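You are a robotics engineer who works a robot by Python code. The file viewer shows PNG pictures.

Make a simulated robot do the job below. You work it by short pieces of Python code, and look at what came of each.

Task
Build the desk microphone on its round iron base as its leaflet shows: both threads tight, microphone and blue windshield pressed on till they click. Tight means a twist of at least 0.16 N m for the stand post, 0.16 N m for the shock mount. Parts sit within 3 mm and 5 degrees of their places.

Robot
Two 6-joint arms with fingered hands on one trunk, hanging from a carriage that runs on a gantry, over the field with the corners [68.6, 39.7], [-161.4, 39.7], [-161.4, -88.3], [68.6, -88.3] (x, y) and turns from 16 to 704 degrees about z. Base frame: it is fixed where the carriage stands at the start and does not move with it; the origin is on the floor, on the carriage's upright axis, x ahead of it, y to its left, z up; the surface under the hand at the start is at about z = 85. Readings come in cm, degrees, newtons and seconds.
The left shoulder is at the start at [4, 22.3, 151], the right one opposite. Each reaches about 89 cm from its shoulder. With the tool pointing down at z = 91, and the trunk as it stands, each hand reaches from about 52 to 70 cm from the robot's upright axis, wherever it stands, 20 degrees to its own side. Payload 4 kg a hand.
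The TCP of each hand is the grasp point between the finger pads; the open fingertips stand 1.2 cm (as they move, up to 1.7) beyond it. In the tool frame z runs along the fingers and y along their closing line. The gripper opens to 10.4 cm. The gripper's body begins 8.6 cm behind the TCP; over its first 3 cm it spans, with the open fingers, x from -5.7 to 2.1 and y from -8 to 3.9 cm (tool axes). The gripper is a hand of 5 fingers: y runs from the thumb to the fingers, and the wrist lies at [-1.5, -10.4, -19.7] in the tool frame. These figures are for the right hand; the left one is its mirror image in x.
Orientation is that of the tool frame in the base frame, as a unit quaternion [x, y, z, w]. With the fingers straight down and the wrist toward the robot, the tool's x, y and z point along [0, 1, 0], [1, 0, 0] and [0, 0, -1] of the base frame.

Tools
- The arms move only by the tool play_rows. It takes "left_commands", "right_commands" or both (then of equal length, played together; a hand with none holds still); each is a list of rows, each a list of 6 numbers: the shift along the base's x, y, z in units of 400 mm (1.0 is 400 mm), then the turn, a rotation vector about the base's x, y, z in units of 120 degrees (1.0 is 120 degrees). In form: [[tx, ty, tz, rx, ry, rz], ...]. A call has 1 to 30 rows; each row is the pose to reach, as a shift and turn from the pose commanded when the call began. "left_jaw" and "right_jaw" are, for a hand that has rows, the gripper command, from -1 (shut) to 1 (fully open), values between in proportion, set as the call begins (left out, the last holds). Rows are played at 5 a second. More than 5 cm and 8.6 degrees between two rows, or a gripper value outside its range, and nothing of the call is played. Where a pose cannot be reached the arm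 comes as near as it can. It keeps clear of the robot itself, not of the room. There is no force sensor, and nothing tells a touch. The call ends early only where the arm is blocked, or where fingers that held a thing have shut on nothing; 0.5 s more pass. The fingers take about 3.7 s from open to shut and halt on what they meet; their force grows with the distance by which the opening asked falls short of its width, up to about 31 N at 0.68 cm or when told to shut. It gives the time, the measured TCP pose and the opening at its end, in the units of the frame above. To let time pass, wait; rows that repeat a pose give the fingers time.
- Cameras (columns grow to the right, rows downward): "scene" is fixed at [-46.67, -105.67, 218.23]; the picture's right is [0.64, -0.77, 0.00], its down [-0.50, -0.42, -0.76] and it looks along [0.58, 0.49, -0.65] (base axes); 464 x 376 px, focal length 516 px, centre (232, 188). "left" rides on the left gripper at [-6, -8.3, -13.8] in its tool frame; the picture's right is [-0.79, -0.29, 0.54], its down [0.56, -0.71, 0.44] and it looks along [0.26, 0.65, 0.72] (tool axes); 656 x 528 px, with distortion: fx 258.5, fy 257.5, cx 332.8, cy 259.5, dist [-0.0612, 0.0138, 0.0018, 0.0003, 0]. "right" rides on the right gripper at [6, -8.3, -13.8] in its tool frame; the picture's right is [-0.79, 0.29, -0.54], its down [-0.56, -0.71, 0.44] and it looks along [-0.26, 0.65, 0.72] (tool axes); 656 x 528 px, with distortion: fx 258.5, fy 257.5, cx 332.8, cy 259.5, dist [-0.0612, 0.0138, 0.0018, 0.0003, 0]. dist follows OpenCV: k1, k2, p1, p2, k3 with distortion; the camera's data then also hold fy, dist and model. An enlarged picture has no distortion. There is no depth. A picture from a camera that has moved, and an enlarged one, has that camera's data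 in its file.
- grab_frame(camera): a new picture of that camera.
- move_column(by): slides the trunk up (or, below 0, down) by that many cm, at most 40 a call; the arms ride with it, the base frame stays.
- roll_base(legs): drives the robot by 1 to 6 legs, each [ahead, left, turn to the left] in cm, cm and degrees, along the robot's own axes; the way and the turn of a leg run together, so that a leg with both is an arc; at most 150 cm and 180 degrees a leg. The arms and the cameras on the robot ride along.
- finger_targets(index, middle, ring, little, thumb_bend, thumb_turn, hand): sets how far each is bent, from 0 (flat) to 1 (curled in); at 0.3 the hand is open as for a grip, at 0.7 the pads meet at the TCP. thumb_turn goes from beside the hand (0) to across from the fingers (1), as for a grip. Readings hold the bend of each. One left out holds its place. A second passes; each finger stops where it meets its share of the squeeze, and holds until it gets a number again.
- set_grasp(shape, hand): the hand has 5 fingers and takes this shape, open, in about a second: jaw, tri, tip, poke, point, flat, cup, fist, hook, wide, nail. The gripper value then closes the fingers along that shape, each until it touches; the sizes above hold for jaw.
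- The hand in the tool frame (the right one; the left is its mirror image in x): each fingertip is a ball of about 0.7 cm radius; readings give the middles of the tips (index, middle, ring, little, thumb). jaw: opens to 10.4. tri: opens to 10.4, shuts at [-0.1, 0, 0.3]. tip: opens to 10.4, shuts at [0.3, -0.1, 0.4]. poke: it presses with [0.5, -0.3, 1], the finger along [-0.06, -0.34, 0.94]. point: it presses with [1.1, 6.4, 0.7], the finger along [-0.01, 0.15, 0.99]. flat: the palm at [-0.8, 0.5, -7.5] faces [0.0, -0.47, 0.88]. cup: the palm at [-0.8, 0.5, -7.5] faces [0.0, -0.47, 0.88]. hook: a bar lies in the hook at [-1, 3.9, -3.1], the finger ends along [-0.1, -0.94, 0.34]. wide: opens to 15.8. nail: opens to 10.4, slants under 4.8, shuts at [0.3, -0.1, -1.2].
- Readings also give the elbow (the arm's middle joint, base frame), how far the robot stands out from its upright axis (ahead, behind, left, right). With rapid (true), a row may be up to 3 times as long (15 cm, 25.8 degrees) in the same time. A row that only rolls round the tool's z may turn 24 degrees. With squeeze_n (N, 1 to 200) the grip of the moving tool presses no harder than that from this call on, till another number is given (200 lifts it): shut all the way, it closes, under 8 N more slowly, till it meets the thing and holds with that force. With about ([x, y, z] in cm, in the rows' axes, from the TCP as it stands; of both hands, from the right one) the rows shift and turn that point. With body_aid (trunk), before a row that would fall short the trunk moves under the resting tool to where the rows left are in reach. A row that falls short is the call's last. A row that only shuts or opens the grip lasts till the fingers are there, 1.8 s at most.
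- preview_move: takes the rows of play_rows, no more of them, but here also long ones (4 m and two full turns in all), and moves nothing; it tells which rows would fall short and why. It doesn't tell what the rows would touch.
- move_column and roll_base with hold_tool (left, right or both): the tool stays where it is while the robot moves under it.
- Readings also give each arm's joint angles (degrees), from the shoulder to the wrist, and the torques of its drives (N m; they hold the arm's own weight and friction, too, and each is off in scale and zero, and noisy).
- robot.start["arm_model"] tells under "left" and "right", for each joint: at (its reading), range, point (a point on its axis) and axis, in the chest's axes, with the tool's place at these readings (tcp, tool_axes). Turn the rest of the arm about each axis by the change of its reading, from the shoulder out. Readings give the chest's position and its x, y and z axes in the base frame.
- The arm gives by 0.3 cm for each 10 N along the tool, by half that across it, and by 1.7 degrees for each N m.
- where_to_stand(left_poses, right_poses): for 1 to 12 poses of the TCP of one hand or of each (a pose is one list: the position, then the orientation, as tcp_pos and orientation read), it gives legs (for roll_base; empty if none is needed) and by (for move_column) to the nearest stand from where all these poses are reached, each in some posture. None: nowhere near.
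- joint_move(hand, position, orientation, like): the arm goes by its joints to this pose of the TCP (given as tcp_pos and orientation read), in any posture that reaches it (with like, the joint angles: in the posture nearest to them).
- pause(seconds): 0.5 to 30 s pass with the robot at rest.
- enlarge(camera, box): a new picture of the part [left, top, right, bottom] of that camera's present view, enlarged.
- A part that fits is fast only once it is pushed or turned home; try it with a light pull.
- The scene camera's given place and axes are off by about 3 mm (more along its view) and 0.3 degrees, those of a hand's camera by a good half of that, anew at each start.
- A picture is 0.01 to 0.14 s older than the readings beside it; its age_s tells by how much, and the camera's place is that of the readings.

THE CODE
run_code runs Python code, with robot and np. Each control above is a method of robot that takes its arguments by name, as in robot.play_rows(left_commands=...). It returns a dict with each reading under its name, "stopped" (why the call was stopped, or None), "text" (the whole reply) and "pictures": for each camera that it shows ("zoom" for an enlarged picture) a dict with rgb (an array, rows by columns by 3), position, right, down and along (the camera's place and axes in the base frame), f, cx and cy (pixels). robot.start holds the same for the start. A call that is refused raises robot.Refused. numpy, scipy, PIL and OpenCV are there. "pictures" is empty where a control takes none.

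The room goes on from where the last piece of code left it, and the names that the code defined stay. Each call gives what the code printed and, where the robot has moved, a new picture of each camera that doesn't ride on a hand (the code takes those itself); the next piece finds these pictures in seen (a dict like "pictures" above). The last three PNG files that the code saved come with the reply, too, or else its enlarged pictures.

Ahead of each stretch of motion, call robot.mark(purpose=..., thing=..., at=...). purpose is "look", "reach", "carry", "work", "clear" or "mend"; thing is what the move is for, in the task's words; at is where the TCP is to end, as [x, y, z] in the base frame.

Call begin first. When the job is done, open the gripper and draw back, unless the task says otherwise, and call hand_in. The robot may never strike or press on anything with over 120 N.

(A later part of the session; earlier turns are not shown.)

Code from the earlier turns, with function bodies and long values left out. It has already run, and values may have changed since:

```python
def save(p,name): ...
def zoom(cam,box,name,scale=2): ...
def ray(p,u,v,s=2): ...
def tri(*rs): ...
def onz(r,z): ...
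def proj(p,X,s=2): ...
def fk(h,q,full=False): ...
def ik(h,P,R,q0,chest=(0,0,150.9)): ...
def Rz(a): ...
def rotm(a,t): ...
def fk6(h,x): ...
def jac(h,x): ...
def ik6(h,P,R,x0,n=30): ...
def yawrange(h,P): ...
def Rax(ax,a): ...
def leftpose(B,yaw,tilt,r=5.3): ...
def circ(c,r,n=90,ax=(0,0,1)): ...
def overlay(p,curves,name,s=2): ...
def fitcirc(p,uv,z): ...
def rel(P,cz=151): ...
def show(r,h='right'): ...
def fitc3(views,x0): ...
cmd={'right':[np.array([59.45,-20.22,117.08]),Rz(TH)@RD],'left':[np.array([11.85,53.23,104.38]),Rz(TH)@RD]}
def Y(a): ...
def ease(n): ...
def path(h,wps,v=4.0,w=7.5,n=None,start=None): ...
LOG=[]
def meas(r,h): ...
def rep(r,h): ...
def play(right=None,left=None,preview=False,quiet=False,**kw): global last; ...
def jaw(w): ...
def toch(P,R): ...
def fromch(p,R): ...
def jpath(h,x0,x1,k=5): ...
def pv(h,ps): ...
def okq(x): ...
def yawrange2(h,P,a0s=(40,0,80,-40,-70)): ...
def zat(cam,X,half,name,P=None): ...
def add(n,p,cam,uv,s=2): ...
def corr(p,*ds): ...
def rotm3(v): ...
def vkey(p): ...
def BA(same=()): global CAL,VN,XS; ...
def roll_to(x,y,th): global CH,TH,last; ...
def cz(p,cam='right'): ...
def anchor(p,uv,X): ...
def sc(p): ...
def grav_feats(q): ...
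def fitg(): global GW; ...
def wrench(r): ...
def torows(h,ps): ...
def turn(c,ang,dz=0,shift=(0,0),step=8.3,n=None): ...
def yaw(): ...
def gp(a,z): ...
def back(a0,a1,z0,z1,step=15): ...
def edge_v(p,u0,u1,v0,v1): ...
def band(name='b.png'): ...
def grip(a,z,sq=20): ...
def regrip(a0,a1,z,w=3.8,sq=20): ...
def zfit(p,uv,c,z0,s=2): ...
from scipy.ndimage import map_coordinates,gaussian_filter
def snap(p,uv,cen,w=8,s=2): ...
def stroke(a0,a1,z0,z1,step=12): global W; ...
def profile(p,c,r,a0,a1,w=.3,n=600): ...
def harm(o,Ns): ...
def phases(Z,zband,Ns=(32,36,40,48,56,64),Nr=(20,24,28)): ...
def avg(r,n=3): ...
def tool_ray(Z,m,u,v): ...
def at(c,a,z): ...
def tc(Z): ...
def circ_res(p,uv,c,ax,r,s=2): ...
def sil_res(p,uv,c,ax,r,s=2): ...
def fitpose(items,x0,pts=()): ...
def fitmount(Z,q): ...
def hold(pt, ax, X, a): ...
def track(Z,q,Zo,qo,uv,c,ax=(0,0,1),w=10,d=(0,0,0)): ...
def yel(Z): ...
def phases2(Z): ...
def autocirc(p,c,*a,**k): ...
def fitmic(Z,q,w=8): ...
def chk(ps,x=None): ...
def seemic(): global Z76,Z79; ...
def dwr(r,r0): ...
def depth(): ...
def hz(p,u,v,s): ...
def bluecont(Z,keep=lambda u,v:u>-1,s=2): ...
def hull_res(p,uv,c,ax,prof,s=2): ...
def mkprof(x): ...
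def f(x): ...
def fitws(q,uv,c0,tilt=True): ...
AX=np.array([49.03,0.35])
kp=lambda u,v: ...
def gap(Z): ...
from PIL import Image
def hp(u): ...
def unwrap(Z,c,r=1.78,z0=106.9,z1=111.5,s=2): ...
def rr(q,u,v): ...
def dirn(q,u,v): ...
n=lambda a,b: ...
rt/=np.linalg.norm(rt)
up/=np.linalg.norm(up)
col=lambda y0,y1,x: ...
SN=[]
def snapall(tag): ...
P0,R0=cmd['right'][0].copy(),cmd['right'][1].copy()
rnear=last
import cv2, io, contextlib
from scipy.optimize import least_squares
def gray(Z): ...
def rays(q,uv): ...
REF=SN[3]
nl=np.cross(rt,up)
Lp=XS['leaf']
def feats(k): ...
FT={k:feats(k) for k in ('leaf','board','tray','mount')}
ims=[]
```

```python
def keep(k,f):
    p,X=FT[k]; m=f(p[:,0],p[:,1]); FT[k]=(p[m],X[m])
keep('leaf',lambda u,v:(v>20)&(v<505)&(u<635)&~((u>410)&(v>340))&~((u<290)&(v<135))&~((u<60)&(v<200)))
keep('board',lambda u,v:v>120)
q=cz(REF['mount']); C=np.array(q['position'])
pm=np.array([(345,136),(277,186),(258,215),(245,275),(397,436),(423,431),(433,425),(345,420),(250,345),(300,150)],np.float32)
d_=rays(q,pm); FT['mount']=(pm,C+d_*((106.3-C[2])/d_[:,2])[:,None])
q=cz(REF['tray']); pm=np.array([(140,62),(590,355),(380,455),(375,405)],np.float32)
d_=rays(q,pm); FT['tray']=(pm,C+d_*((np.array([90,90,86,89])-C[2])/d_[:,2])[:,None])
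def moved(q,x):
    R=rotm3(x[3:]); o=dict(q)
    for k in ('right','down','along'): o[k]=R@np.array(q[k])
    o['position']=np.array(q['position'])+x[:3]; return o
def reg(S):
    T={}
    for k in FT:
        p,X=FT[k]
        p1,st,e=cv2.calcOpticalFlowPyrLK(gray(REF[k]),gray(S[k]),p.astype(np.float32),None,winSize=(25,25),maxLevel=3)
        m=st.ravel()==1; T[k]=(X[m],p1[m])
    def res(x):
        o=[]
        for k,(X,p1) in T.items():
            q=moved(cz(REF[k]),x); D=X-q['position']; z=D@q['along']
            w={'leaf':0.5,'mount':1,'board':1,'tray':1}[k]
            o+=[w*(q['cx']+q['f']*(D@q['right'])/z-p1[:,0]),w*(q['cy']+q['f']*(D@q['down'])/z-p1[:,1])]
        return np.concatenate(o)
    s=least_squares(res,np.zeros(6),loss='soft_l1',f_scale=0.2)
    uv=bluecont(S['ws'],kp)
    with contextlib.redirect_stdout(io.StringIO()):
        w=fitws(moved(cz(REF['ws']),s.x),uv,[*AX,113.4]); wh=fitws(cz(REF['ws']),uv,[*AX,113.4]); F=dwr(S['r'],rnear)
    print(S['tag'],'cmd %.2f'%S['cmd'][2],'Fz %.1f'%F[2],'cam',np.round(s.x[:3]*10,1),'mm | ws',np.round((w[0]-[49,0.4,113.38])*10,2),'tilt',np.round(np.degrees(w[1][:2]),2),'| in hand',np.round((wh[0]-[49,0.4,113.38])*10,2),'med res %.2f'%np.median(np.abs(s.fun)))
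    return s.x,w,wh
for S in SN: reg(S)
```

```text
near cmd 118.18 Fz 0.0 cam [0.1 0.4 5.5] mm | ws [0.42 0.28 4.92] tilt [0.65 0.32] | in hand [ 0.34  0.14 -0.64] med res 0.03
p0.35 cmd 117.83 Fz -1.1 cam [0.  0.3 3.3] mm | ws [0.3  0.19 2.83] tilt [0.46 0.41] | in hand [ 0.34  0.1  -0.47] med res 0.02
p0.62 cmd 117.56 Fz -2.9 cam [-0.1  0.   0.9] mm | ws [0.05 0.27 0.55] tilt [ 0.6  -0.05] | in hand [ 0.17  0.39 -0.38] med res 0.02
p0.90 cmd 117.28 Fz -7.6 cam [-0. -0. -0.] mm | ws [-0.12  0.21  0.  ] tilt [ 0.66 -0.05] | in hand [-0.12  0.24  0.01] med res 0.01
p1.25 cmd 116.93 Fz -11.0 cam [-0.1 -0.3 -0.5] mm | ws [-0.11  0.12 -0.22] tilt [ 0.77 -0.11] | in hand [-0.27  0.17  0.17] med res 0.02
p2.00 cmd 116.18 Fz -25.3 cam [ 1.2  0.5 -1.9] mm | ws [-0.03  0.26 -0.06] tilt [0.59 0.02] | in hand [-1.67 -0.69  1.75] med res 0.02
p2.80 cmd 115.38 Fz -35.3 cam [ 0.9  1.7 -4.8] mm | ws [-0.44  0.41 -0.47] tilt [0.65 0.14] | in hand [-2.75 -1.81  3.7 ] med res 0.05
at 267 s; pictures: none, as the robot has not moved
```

```python
robot.mark(purpose='work',thing='blue windshield',at=[49.3,0.7,117.6])
play([(P0+[-0.07*max(z-1.25,0),0,-z],R0) for z in (2.5,2.0,1.55,1.25,1.1)])
with contextlib.redirect_stdout(io.StringIO()): S=snapall('u1.10')
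_=reg(S); print(last['right_fingertips']); print(dwr(last,rnear))
```

```text
right t 267.7 stop None pos [ 49.35   0.85 117.35] err [ 0.41 -0.    0.27] rot err [ 0.18 -0.36 -0.33] w 4.33 
   q [22.7, -4.9, 0.0, 100.7, -26.2, -90.9, 27.5] tau [11.27, -1.06, -0.41, 5.52, -0.54, -0.11, -0.08] chest [-8.6, -25.14, 151.08]
u1.10 cmd 117.08 Fz -5.1 cam [ 1.   0.8 -2. ] mm | ws [-0.22  0.06  0.12] tilt [ 0.65 -0.08] | in hand [-1.92 -1.01  1.85] med res 0.02
[[0.8, 2.47, 0.4], [-0.97, 2.53, 0.31], [-2.7, -0.43, -6.59], [-4.35, -0.66, -7.05], [-0.16, -3.91, 0.36]]
   hand pushes F [-1.54 -0.11 -5.1 ] M [-0.04 -0.04 -0.  ] sdMz 0.09 dtau [-3.   -1.17 -1.92  0.56 -0.71 -0.08]
[-1.02  1.16 -5.1  -0.06  0.   -0.  ]
at 268 s; pictures: scene, a.png
```

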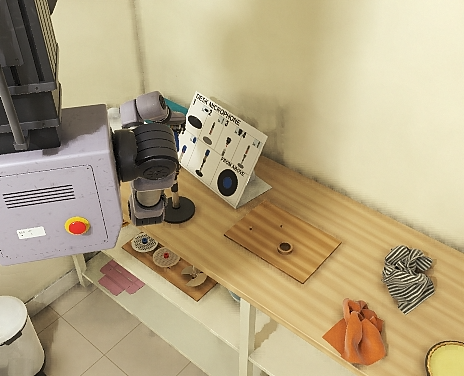

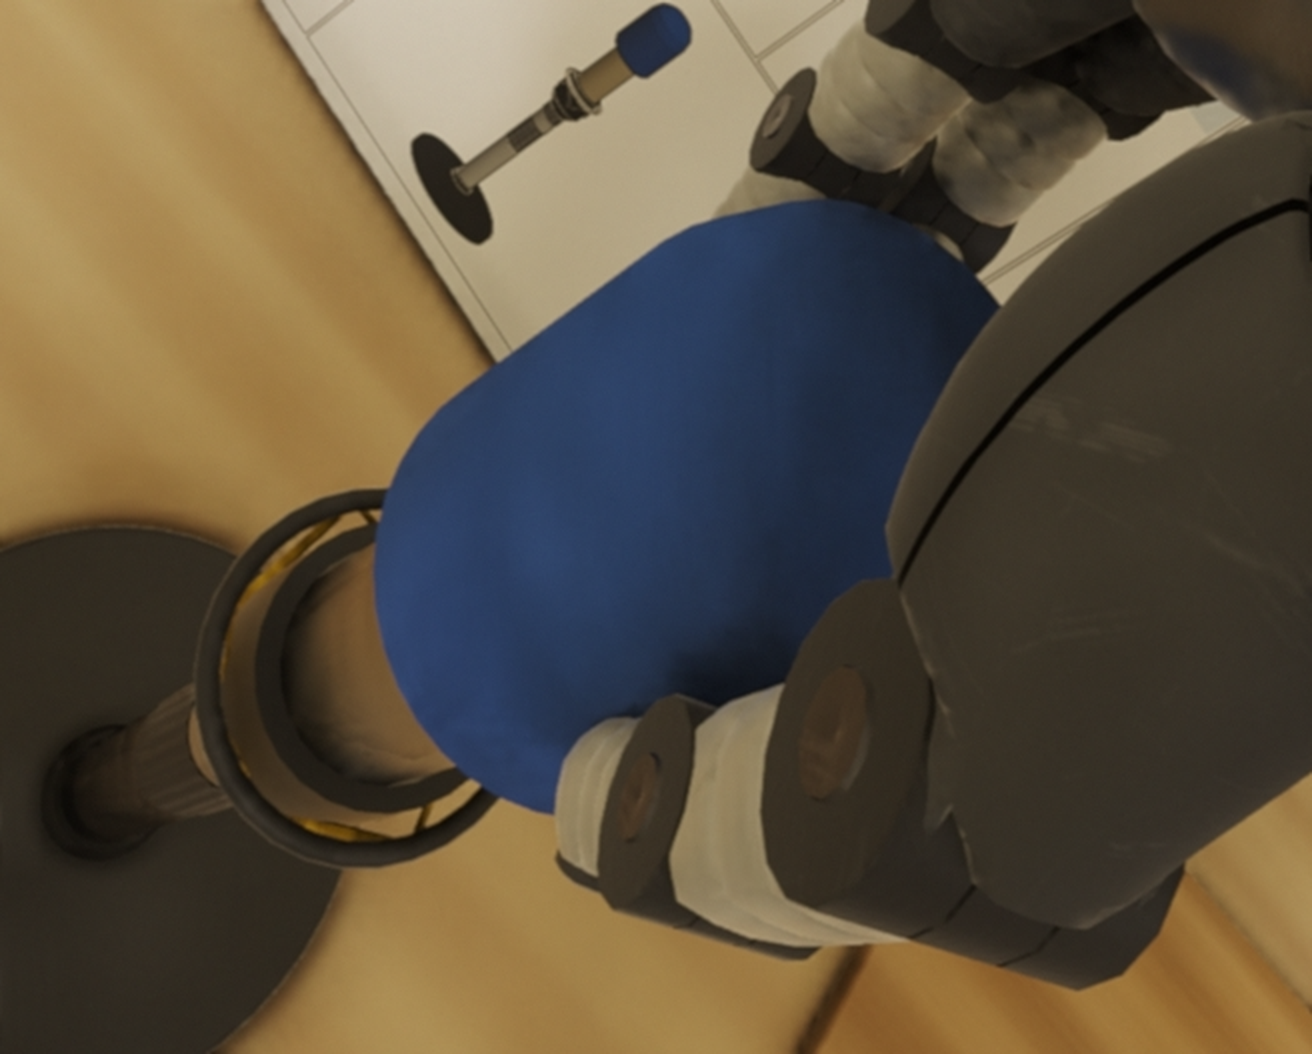

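```python
for zs in ([0.92,0.78],[0.66],[0.55]):
    play([(P0+[0,0,-z],R0) for z in zs])
    with contextlib.redirect_stdout(io.StringIO()): S=snapall('u%.2f'%zs[-1])
    x_,w_,wh_=reg(S); F=dwr(last,rnear)
    if F[2]>1.8 or w_[0][2]>113.38+0.1: break
```

```text
right t 268.5 stop None pos [ 49.29   0.76 117.42] err [ 0.35 -0.09  0.02] rot err [ 0.17 -0.36 -0.24] w 4.27 
   q [22.7, -5.0, 0.0, 100.8, -26.3, -91.0, 27.3] tau [13.37, -0.76, -0.07, 6.79, -0.84, 0.18, 0.04] chest [-8.61, -25.15, 151.09]
u0.78 cmd 117.40 Fz -1.3 cam [ 0.3  0.6 -1.3] mm | ws [-0.37  0.06  0.22] tilt [ 0.5  -0.13] | in hand [-1.33 -0.69  1.22] med res 0.04
   hand pushes F [-1.83 -0.03 -1.28] M [-0.04  0.   -0.09] sdMz 0.09 dtau [-0.9  -0.83 -0.65  0.25 -0.43  0.03]
right t 268.7 stop None pos [ 49.29   0.75 117.42] err [ 0.35 -0.1  -0.1 ] rot err [ 0.17 -0.36 -0.24] w 4.23 
   q [22.7, -5.0, 0.0, 100.9, -26.3, -91.0, 27.3] tau [13.07, -1.01, -0.28, 6.81, -0.89, 0.24, -0.02] chest [-8.62, -25.15, 151.1]
u0.66 cmd 117.52 Fz -1.4 cam [ 0.2  0.6 -1.5] mm | ws [-0.33  0.13  0.09] tilt [ 0.61 -0.12] | in hand [-1.37 -0.68  1.17] med res 0.05
   hand pushes F [-1.77 -0.07 -1.38] M [-0.04 -0.07 -0.04] sdMz 0.09 dtau [-1.18 -1.09 -0.61  0.2  -0.35 -0.02]
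right t 269.1 stop None pos [ 49.29   0.76 117.43] err [ 0.35 -0.09 -0.2 ] rot err [ 0.17 -0.36 -0.24] w 4.21 
   q [22.7, -5.0, 0.0, 100.8, -26.3, -91.0, 27.3] tau [15.39, 0.16, -0.42, 7.53, -1.07, 0.35, 0.07] chest [-8.63, -25.15, 151.1]
u0.55 cmd 117.63 Fz 1.5 cam [ 0.2  0.6 -1.3] mm | ws [-0.34  0.12  0.3 ] tilt [ 0.42 -0.13] | in hand [-1.34 -0.63  1.24] med res 0.04
   hand pushes F [-1.29 -0.2   1.48] M [-0.06  0.14 -0.09] sdMz 0.09 dtau [ 1.12  0.09  0.09  0.02 -0.26  0.06]
at 269 s; pictures: scene, a.png
```

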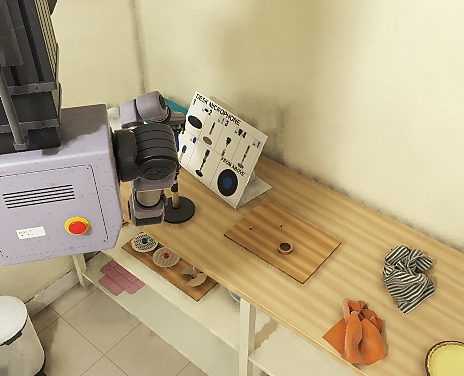

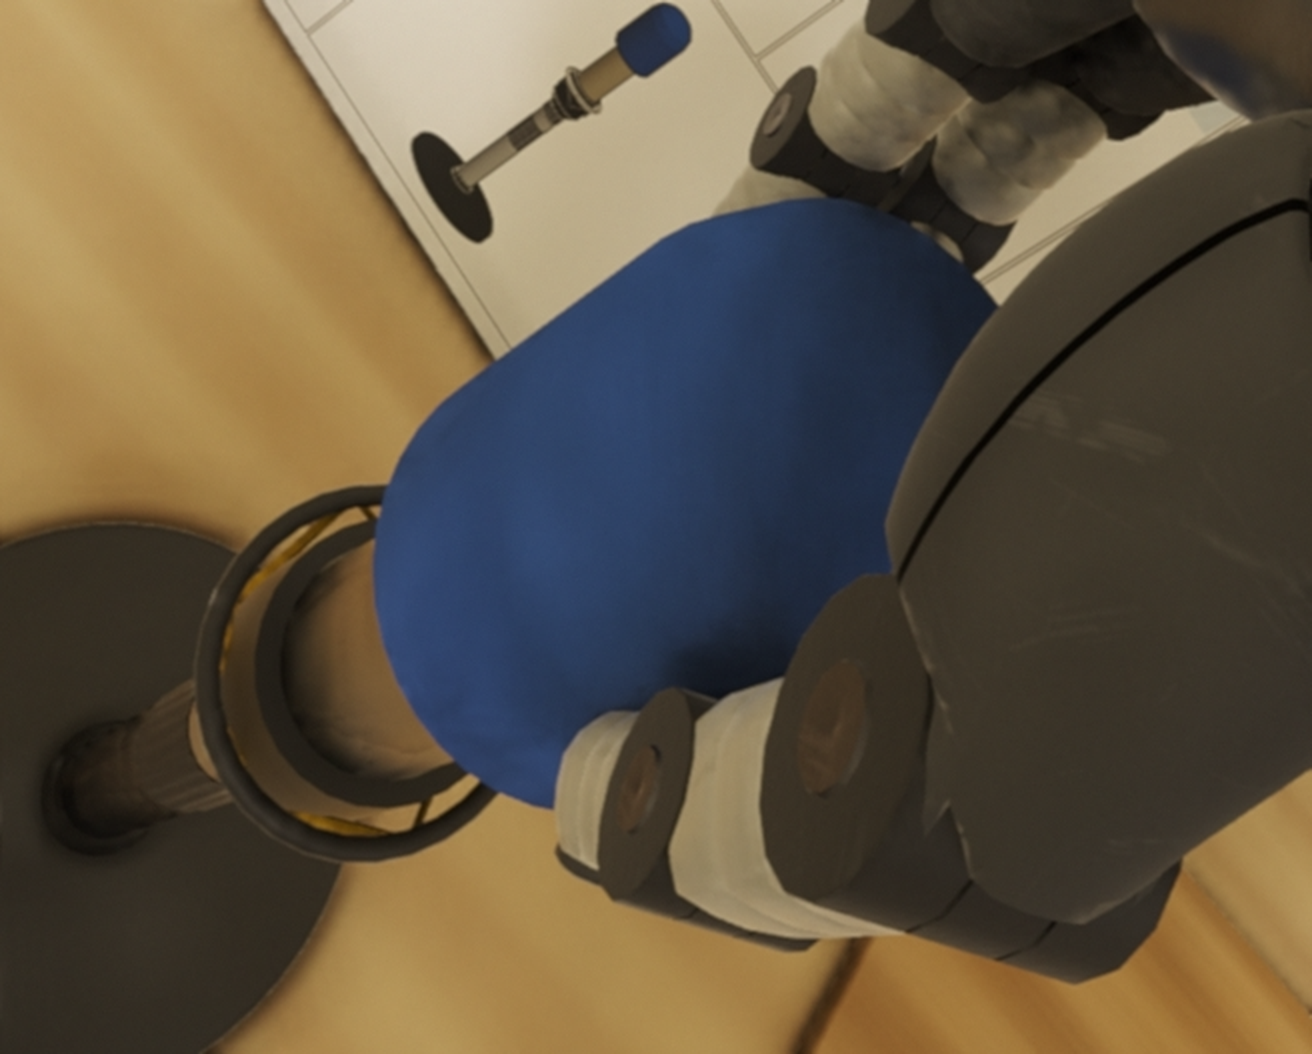

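```python
g=robot.grab_frame(camera='right')
print([k for k in g.keys()])
with contextlib.redirect_stdout(io.StringIO()): S=snapall('u0.55b')
_=reg(S)
print(len(LOG)); 
for e in LOG[-40:]:
    try:
        print(type(e), [type(x) for x in e] if isinstance(e,(tuple,list)) else list(e.keys())[:5]); break
    except Exception as ex: print(ex)
```

```text
['stopped', 'text', 'taken', 'pictures']
u0.55b cmd 117.63 Fz 1.5 cam [ 0.2  0.6 -1.3] mm | ws [-0.35  0.11  0.29] tilt [ 0.45 -0.12] | in hand [-1.34 -0.64  1.23] med res 0.05
113
<class 'tuple'> [<class 'dict'>, <class 'dict'>]
at 269 s; pictures: a.png
```

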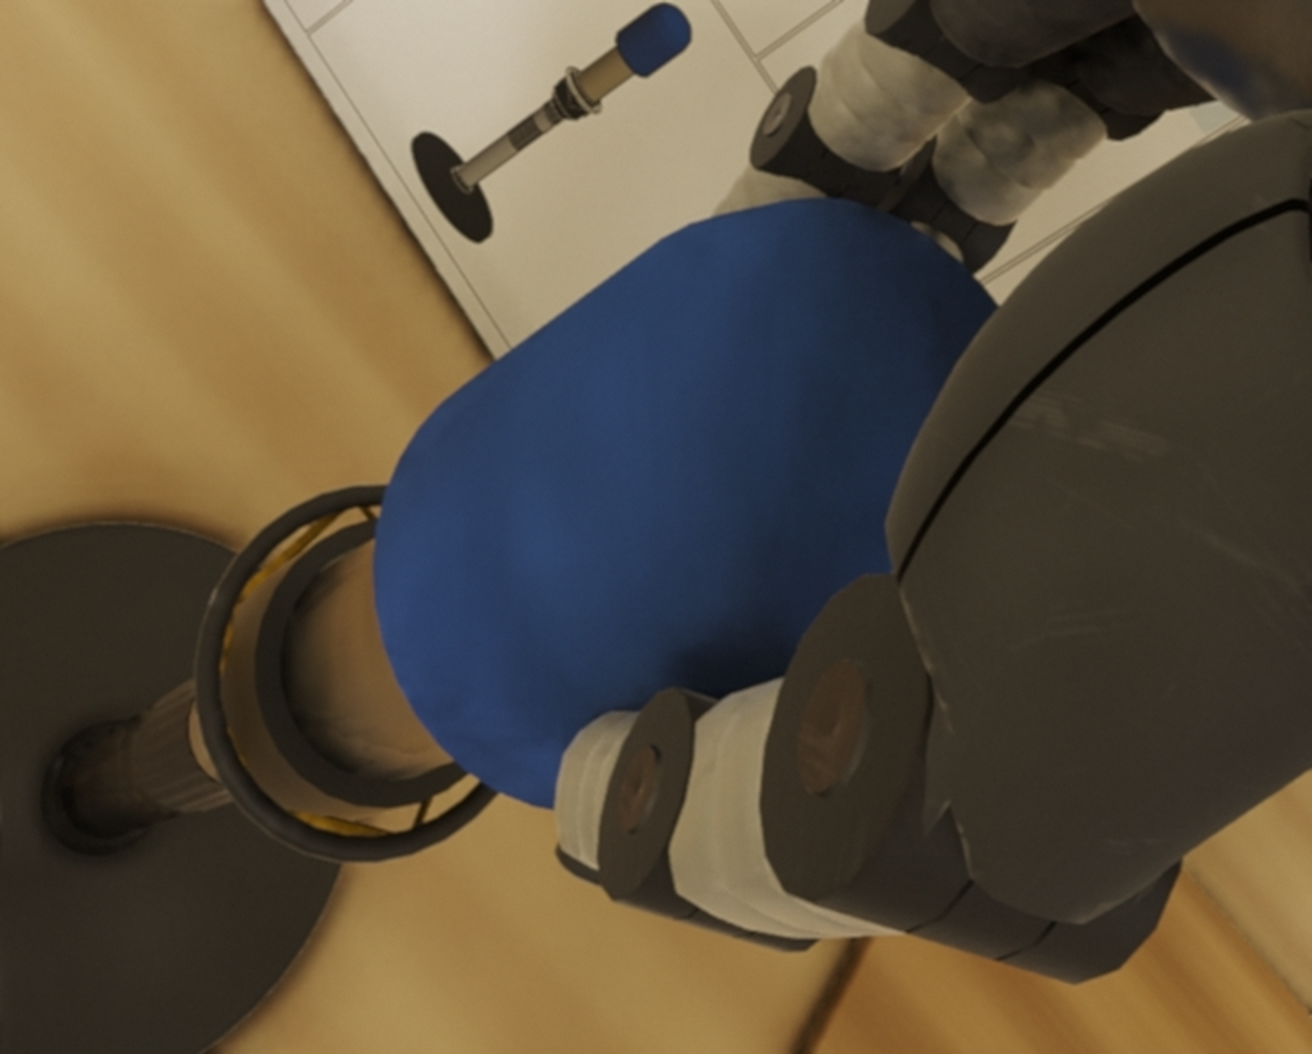

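```python
play([(P0+[0,0,-z],R0) for z in (0.49,0.44)])
with contextlib.redirect_stdout(io.StringIO()): S=snapall('u0.44')
x_,w_,wh_=reg(S); F=dwr(last,rnear)
```

```text
right t 269.7 stop None pos [ 49.2    0.8  117.43] err [ 0.26 -0.05 -0.31] rot err [ 0.01 -0.38 -0.24] w 4.19 
   q [22.7, -5.1, 0.0, 101.0, -26.5, -91.1, 27.2] tau [16.01, -1.31, -0.12, 8.54, -1.28, 0.39, 0.02] chest [-8.62, -25.15, 151.1]
u0.44 cmd 117.74 Fz 4.7 cam [-0.3  0.5 -0.8] mm | ws [-0.45  0.09  0.29] tilt [ 0.52 -0.16] | in hand [-0.91 -0.52  0.69] med res 0.05
   hand pushes F [-4.01 -0.47  4.69] M [-0.12 -0.03 -0.09] sdMz 0.09 dtau [ 1.76 -1.35  1.12 -0.2  -0.21  0.01]
at 270 s; pictures: scene, a.png
```

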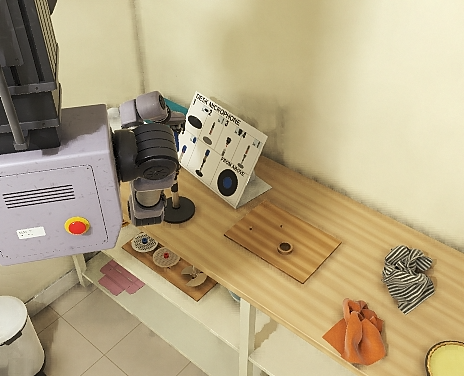

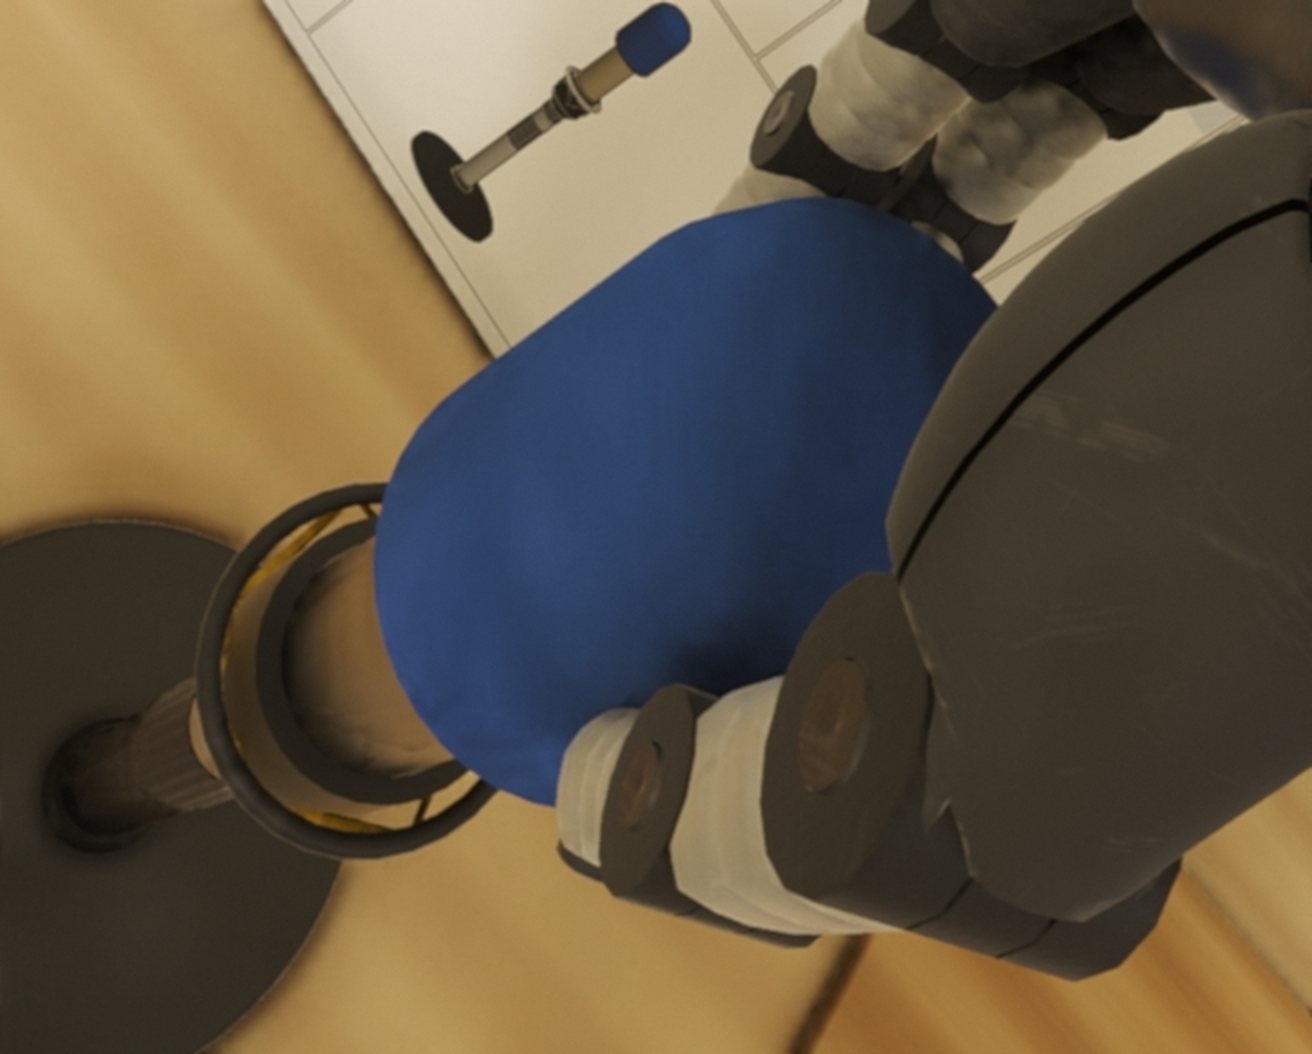

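```python
play([(P0+[x,-0.02,-0.43],R0) for x in (0.07,0.13)])
with contextlib.redirect_stdout(io.StringIO()): S=snapall('u0.43x')
x_,w_,wh_=reg(S); F=dwr(last,rnear)
```

```text
right t 270.3 stop None pos [ 49.23   0.66 117.55] err [ 0.16 -0.17 -0.2 ] rot err [ 0.17 -0.36 -0.24] w 4.19 
   q [22.7, -4.9, 0.0, 100.9, -26.3, -91.1, 27.3] tau [16.1, -0.91, -0.11, 8.47, -1.43, 0.49, 0.0] chest [-8.64, -25.15, 151.1]
u0.43x cmd 117.75 Fz 4.5 cam [-0.   0.3 -1.1] mm | ws [-0.32 -0.06  0.03] tilt [ 0.64 -0.21] | in hand [-1.11 -0.56  0.76] med res 0.07
   hand pushes F [-2.98 -0.6   4.47] M [-0.14 -0.05 -0.09] sdMz 0.09 dtau [ 1.83 -1.01  1.03 -0.35 -0.11 -0.01]
at 270 s; pictures: scene, a.png
```

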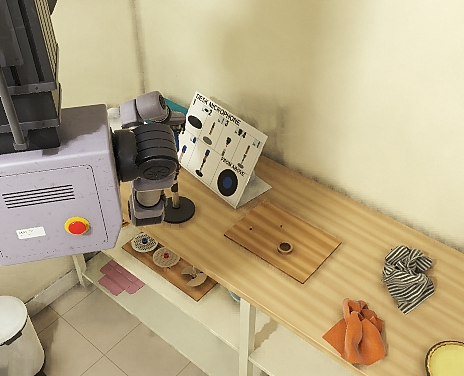

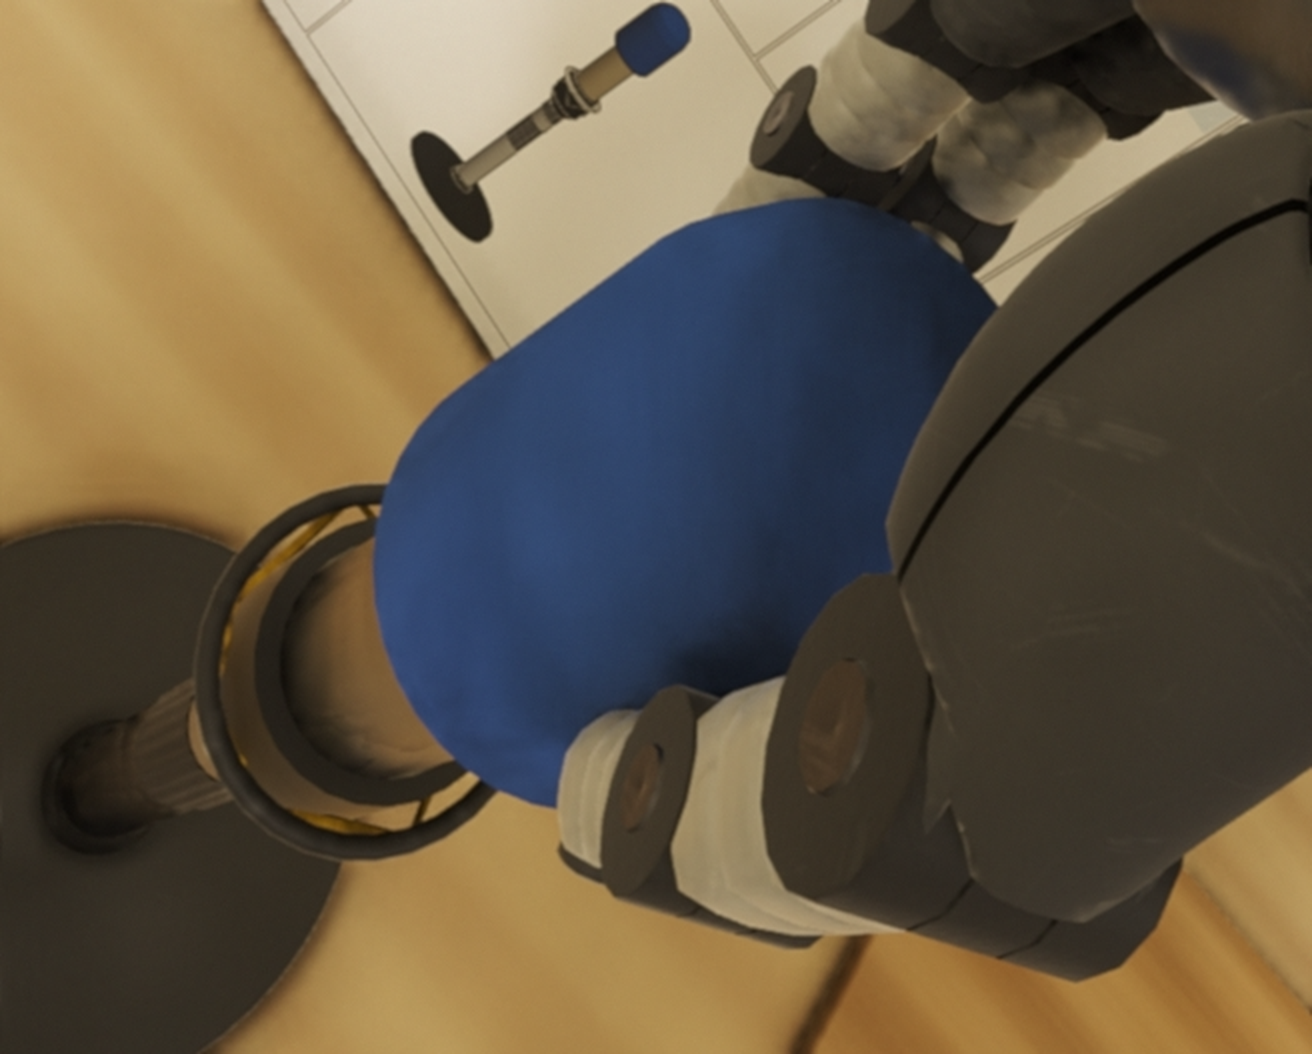

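```python
Pu=P0+[0.15,-0.02,-0.78]
robot.mark(purpose='clear',thing='blue windshield',at=[52.5,-13,125.5])
play([(Pu+[0,0,0.15],R0),(Pu,R0)])
play([(Pu,R0)],right_jaw=jaw(8.8))
print(last['right_gripper_width'],last['right_fingertips'])
with contextlib.redirect_stdout(io.StringIO()): S=snapall('open')
_=reg(S)
ps=path('right',[(Pu+[0,0,4],R0),(np.array([49.2,0.2,124.3]),R0),(np.array([50.3,-4,125.5]),Y(-37)),(np.array([52.5,-13,125.5]),Y(-41))],v=2.6)
print(pv('right',ps)); chk(ps)
```

```text
right t 271.0 stop None pos [ 49.43   0.77 117.4 ] err [ 0.34 -0.06 -0.  ] rot err [ 0.18 -0.36 -0.33] w 4.19 
   q [22.8, -4.9, 0.0, 100.6, -26.3, -90.9, 27.5] tau [14.33, 0.46, -0.53, 6.53, -0.78, 0.62, -0.01] chest [-8.63, -25.16, 151.12]
right t 272.6 stop None pos [ 49.31   0.77 117.28] err [ 0.22 -0.06 -0.12] rot err [ 0.03  0.03 -0.24] w 8.83 
   q [22.8, -4.8, 0.0, 100.6, -26.0, -91.2, 27.4] tau [14.55, -0.28, 0.22, 6.91, -1.03, 0.64, 0.03] chest [-8.63, -25.16, 151.11]
8.83 [[1.03, 5.07, 0.42], [-1.0, 5.04, 0.36], [-2.6, -0.68, -5.56], [-4.19, -0.94, -6.2], [0.03, -5.29, 0.24]]
open cmd 117.40 Fz -0.7 cam [ 0.8  0.7 -2.2] mm | ws [-0.21  0.15  0.11] tilt [ 0.22 -0.03] | in hand [-1.07 -0.36  2.29] med res 0.02
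every row is in reach
[ 49.09   0.83 118.4 ] [ 24.  -5. 102. -26. -93.  26.] 0.0
[ 49.09   0.83 120.38] [ 26.  -5. 103. -26. -96.  25.] 0.0
[ 49.11   0.68 122.85] [  28.   -5.  105.  -27. -100.   23.] 0.0
[ 49.39  -0.56 124.81] [  29.   -3.  107.  -25. -104.   23.] 0.0
[ 50.01  -2.88 125.41] [  28.    1.  111.  -22. -107.   24.] 0.0
[ 50.62  -5.28 125.5 ] [  26.    5.  114.  -18. -109.   26.] 0.0
[ 51.22  -7.69 125.5 ] [  24.   10.  117.  -13. -111.   29.] 0.0
[ 51.81 -10.1  125.5 ] [  21.   15.  120.   -8. -112.   33.] 0.0
[ 52.27 -12.03 125.5 ] [  19.   21.  123.   -3. -113.   37.] 0.0
[ 52.5 -13.  125.5] [  17.   23.  124.   -0. -113.   39.] 0.0
at 273 s; pictures: scene, a.png
```

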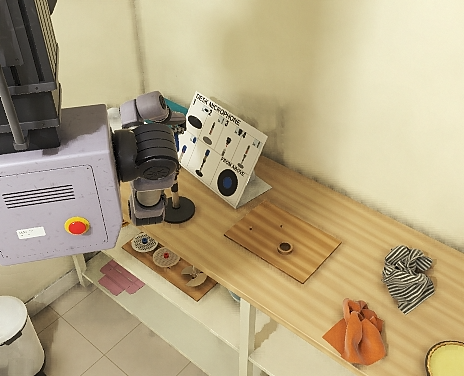

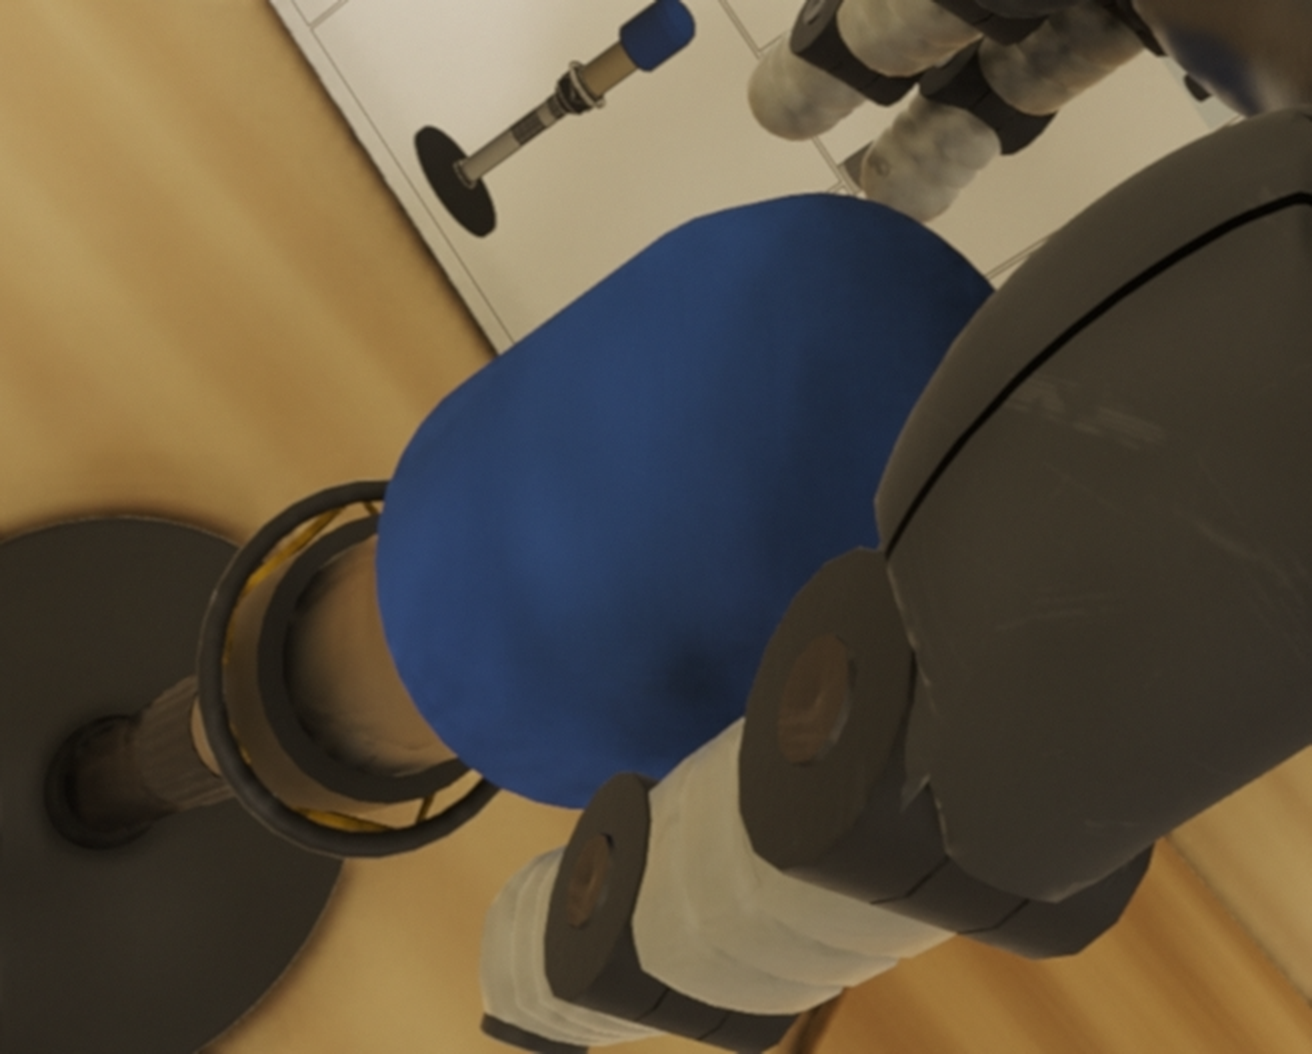

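```python
t=pv('right',ps)
if t.startswith('every'):
    play(ps,right_jaw=1)
F=robot.grab_frame(camera='right')['pictures']['right']
Image.fromarray(np.asarray(F['rgb'],np.uint8)).resize((1312,1056)).save('a.png')
Zs=zoom('scene',[140,90,220,230],'b.png')
```

```text
right t 275.1 stop None pos [ 52.57 -13.34 125.45] err [ 0.07 -0.34 -0.05] rot err [-0.14 -0.18 -0.21] w 9.92 
   q [16.8, 23.6, 0.0, 124.1, -0.6, -112.4, 39.7] tau [11.78, 6.69, 0.01, 5.14, -0.93, 0.54, -0.03] chest [-8.64, -25.15, 151.11]
at 275 s; pictures: scene, a.png, b.png
```

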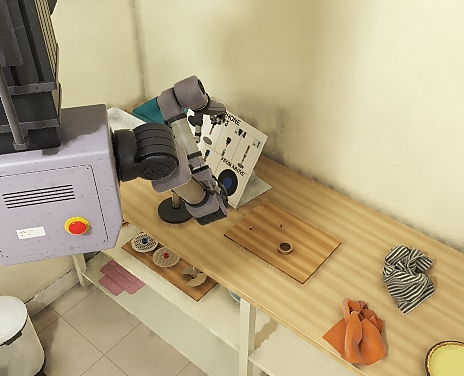

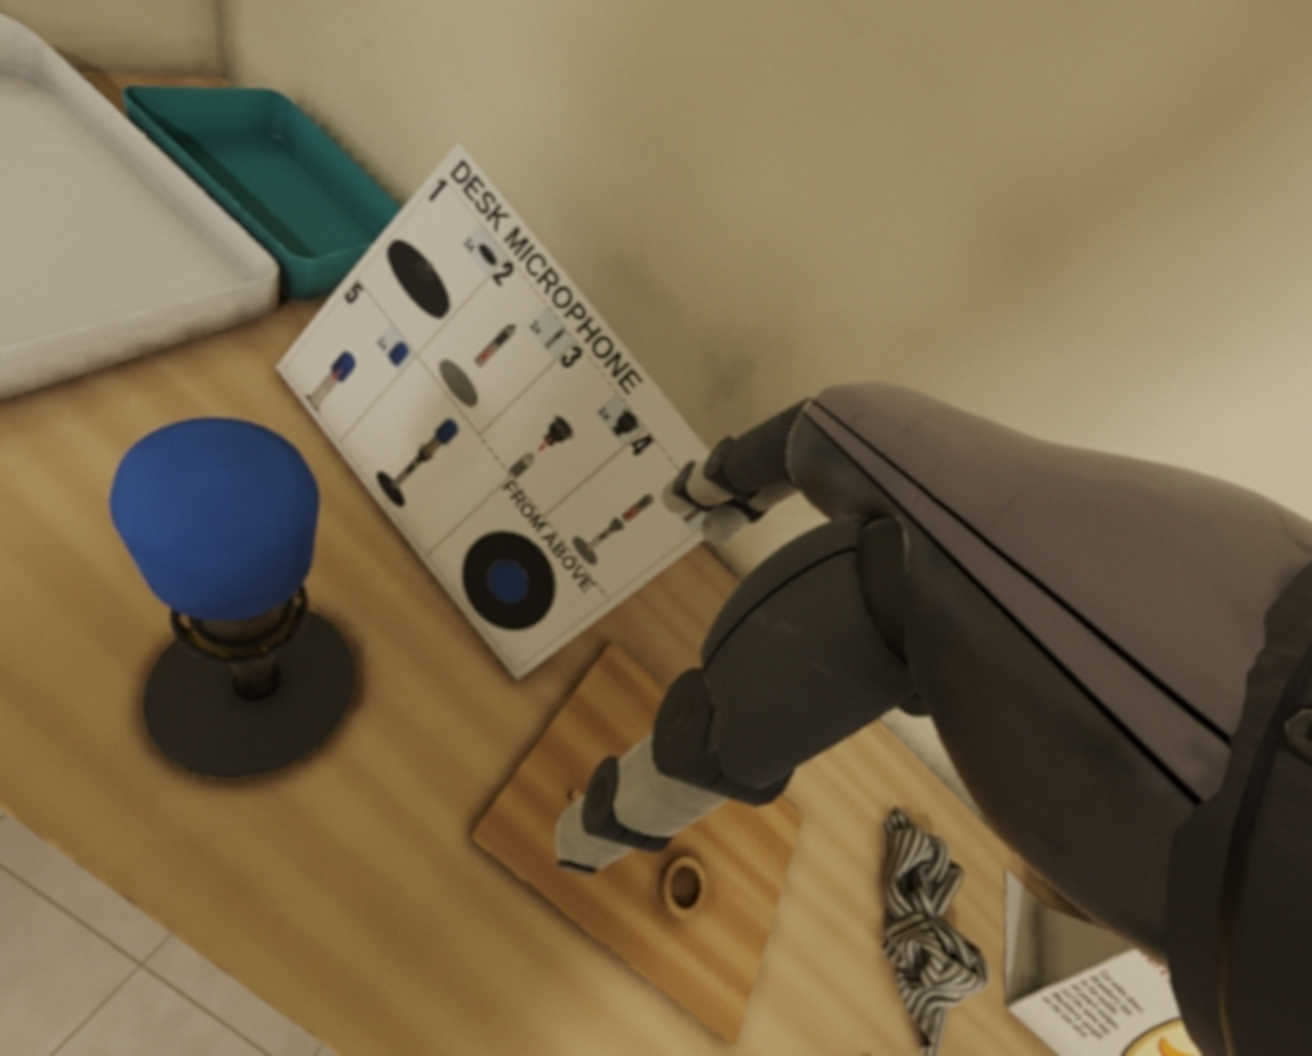

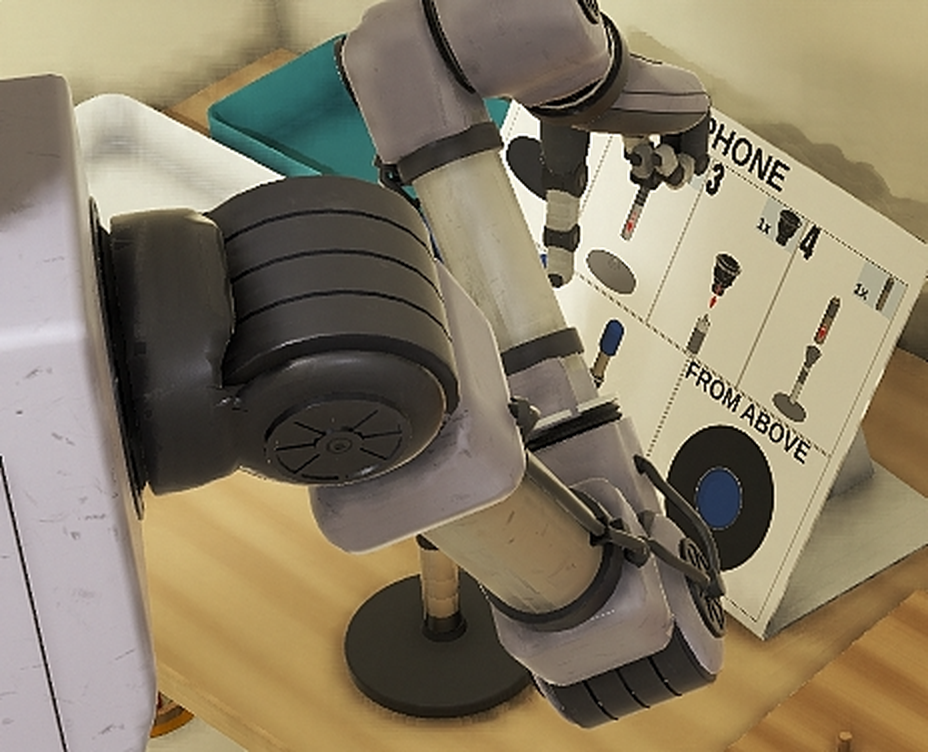

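```python
Z=zoom('right',[30,195,200,400],'a.png')
q=cz(Z)
print(fitws(q,bluecont(Z),[*AX,113.4]))
a=autocirc(q,[49.0,0.4,87.5],1.59,-75,75,w=10); print(a[0],a[1])
s0=np.asarray(robot.start['pictures']['scene']['rgb'],np.uint8); s1=np.asarray(robot.grab_frame(camera='scene')['pictures']['scene']['rgb'],np.uint8)
Image.fromarray(np.hstack([s0,s1])).resize((1856,752),Image.LANCZOS).save('b.png')
```

```text
ws bottom [ 49.01   0.48 113.4 ] tilt [0.05 0.04] rms 0.007 sd [0.   0.   0.01 0.04 0.06]
(array([ 49.01,   0.48, 113.4 ]), array([0., 0., 1.]))
[48.99  0.48 87.5 ] 1.6010636186172105
at 275 s; pictures: a.png, b.png
```

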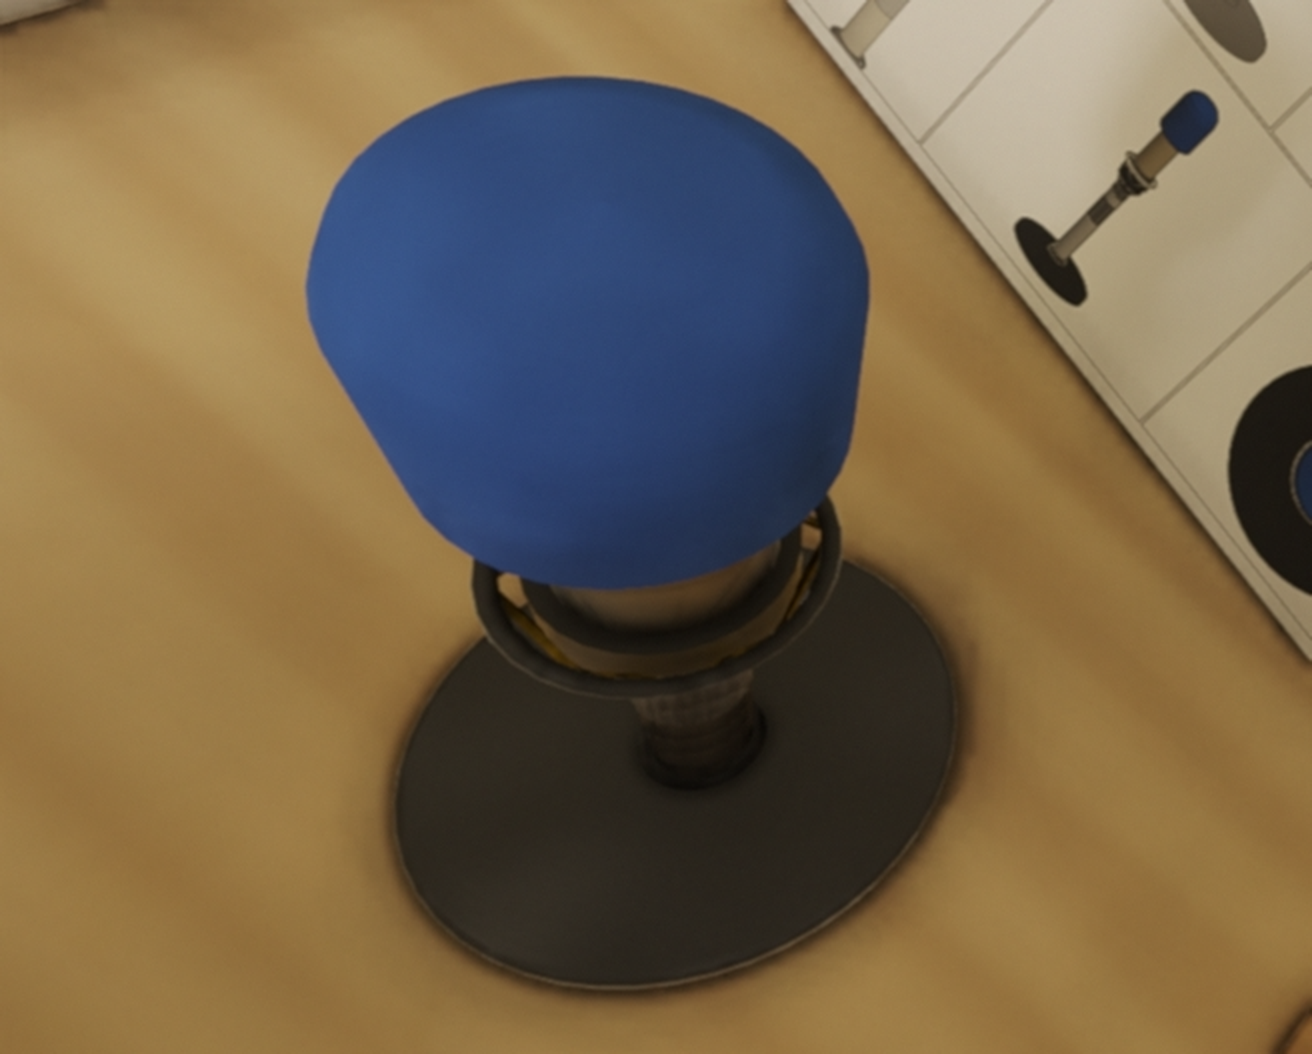

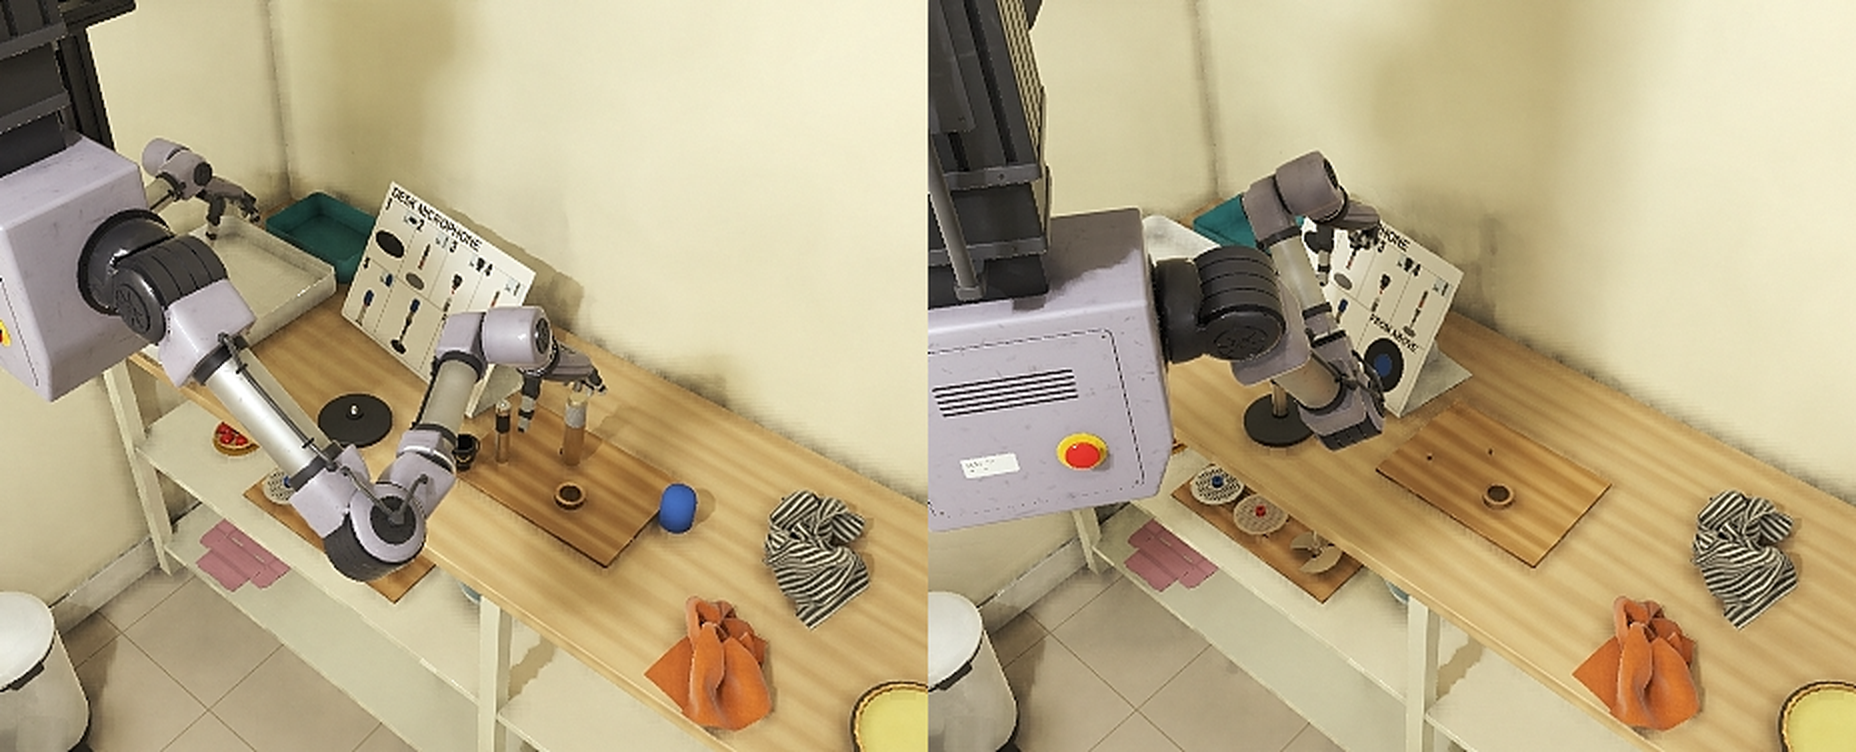

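Request:
hand_in()

```text
Handed in.
```

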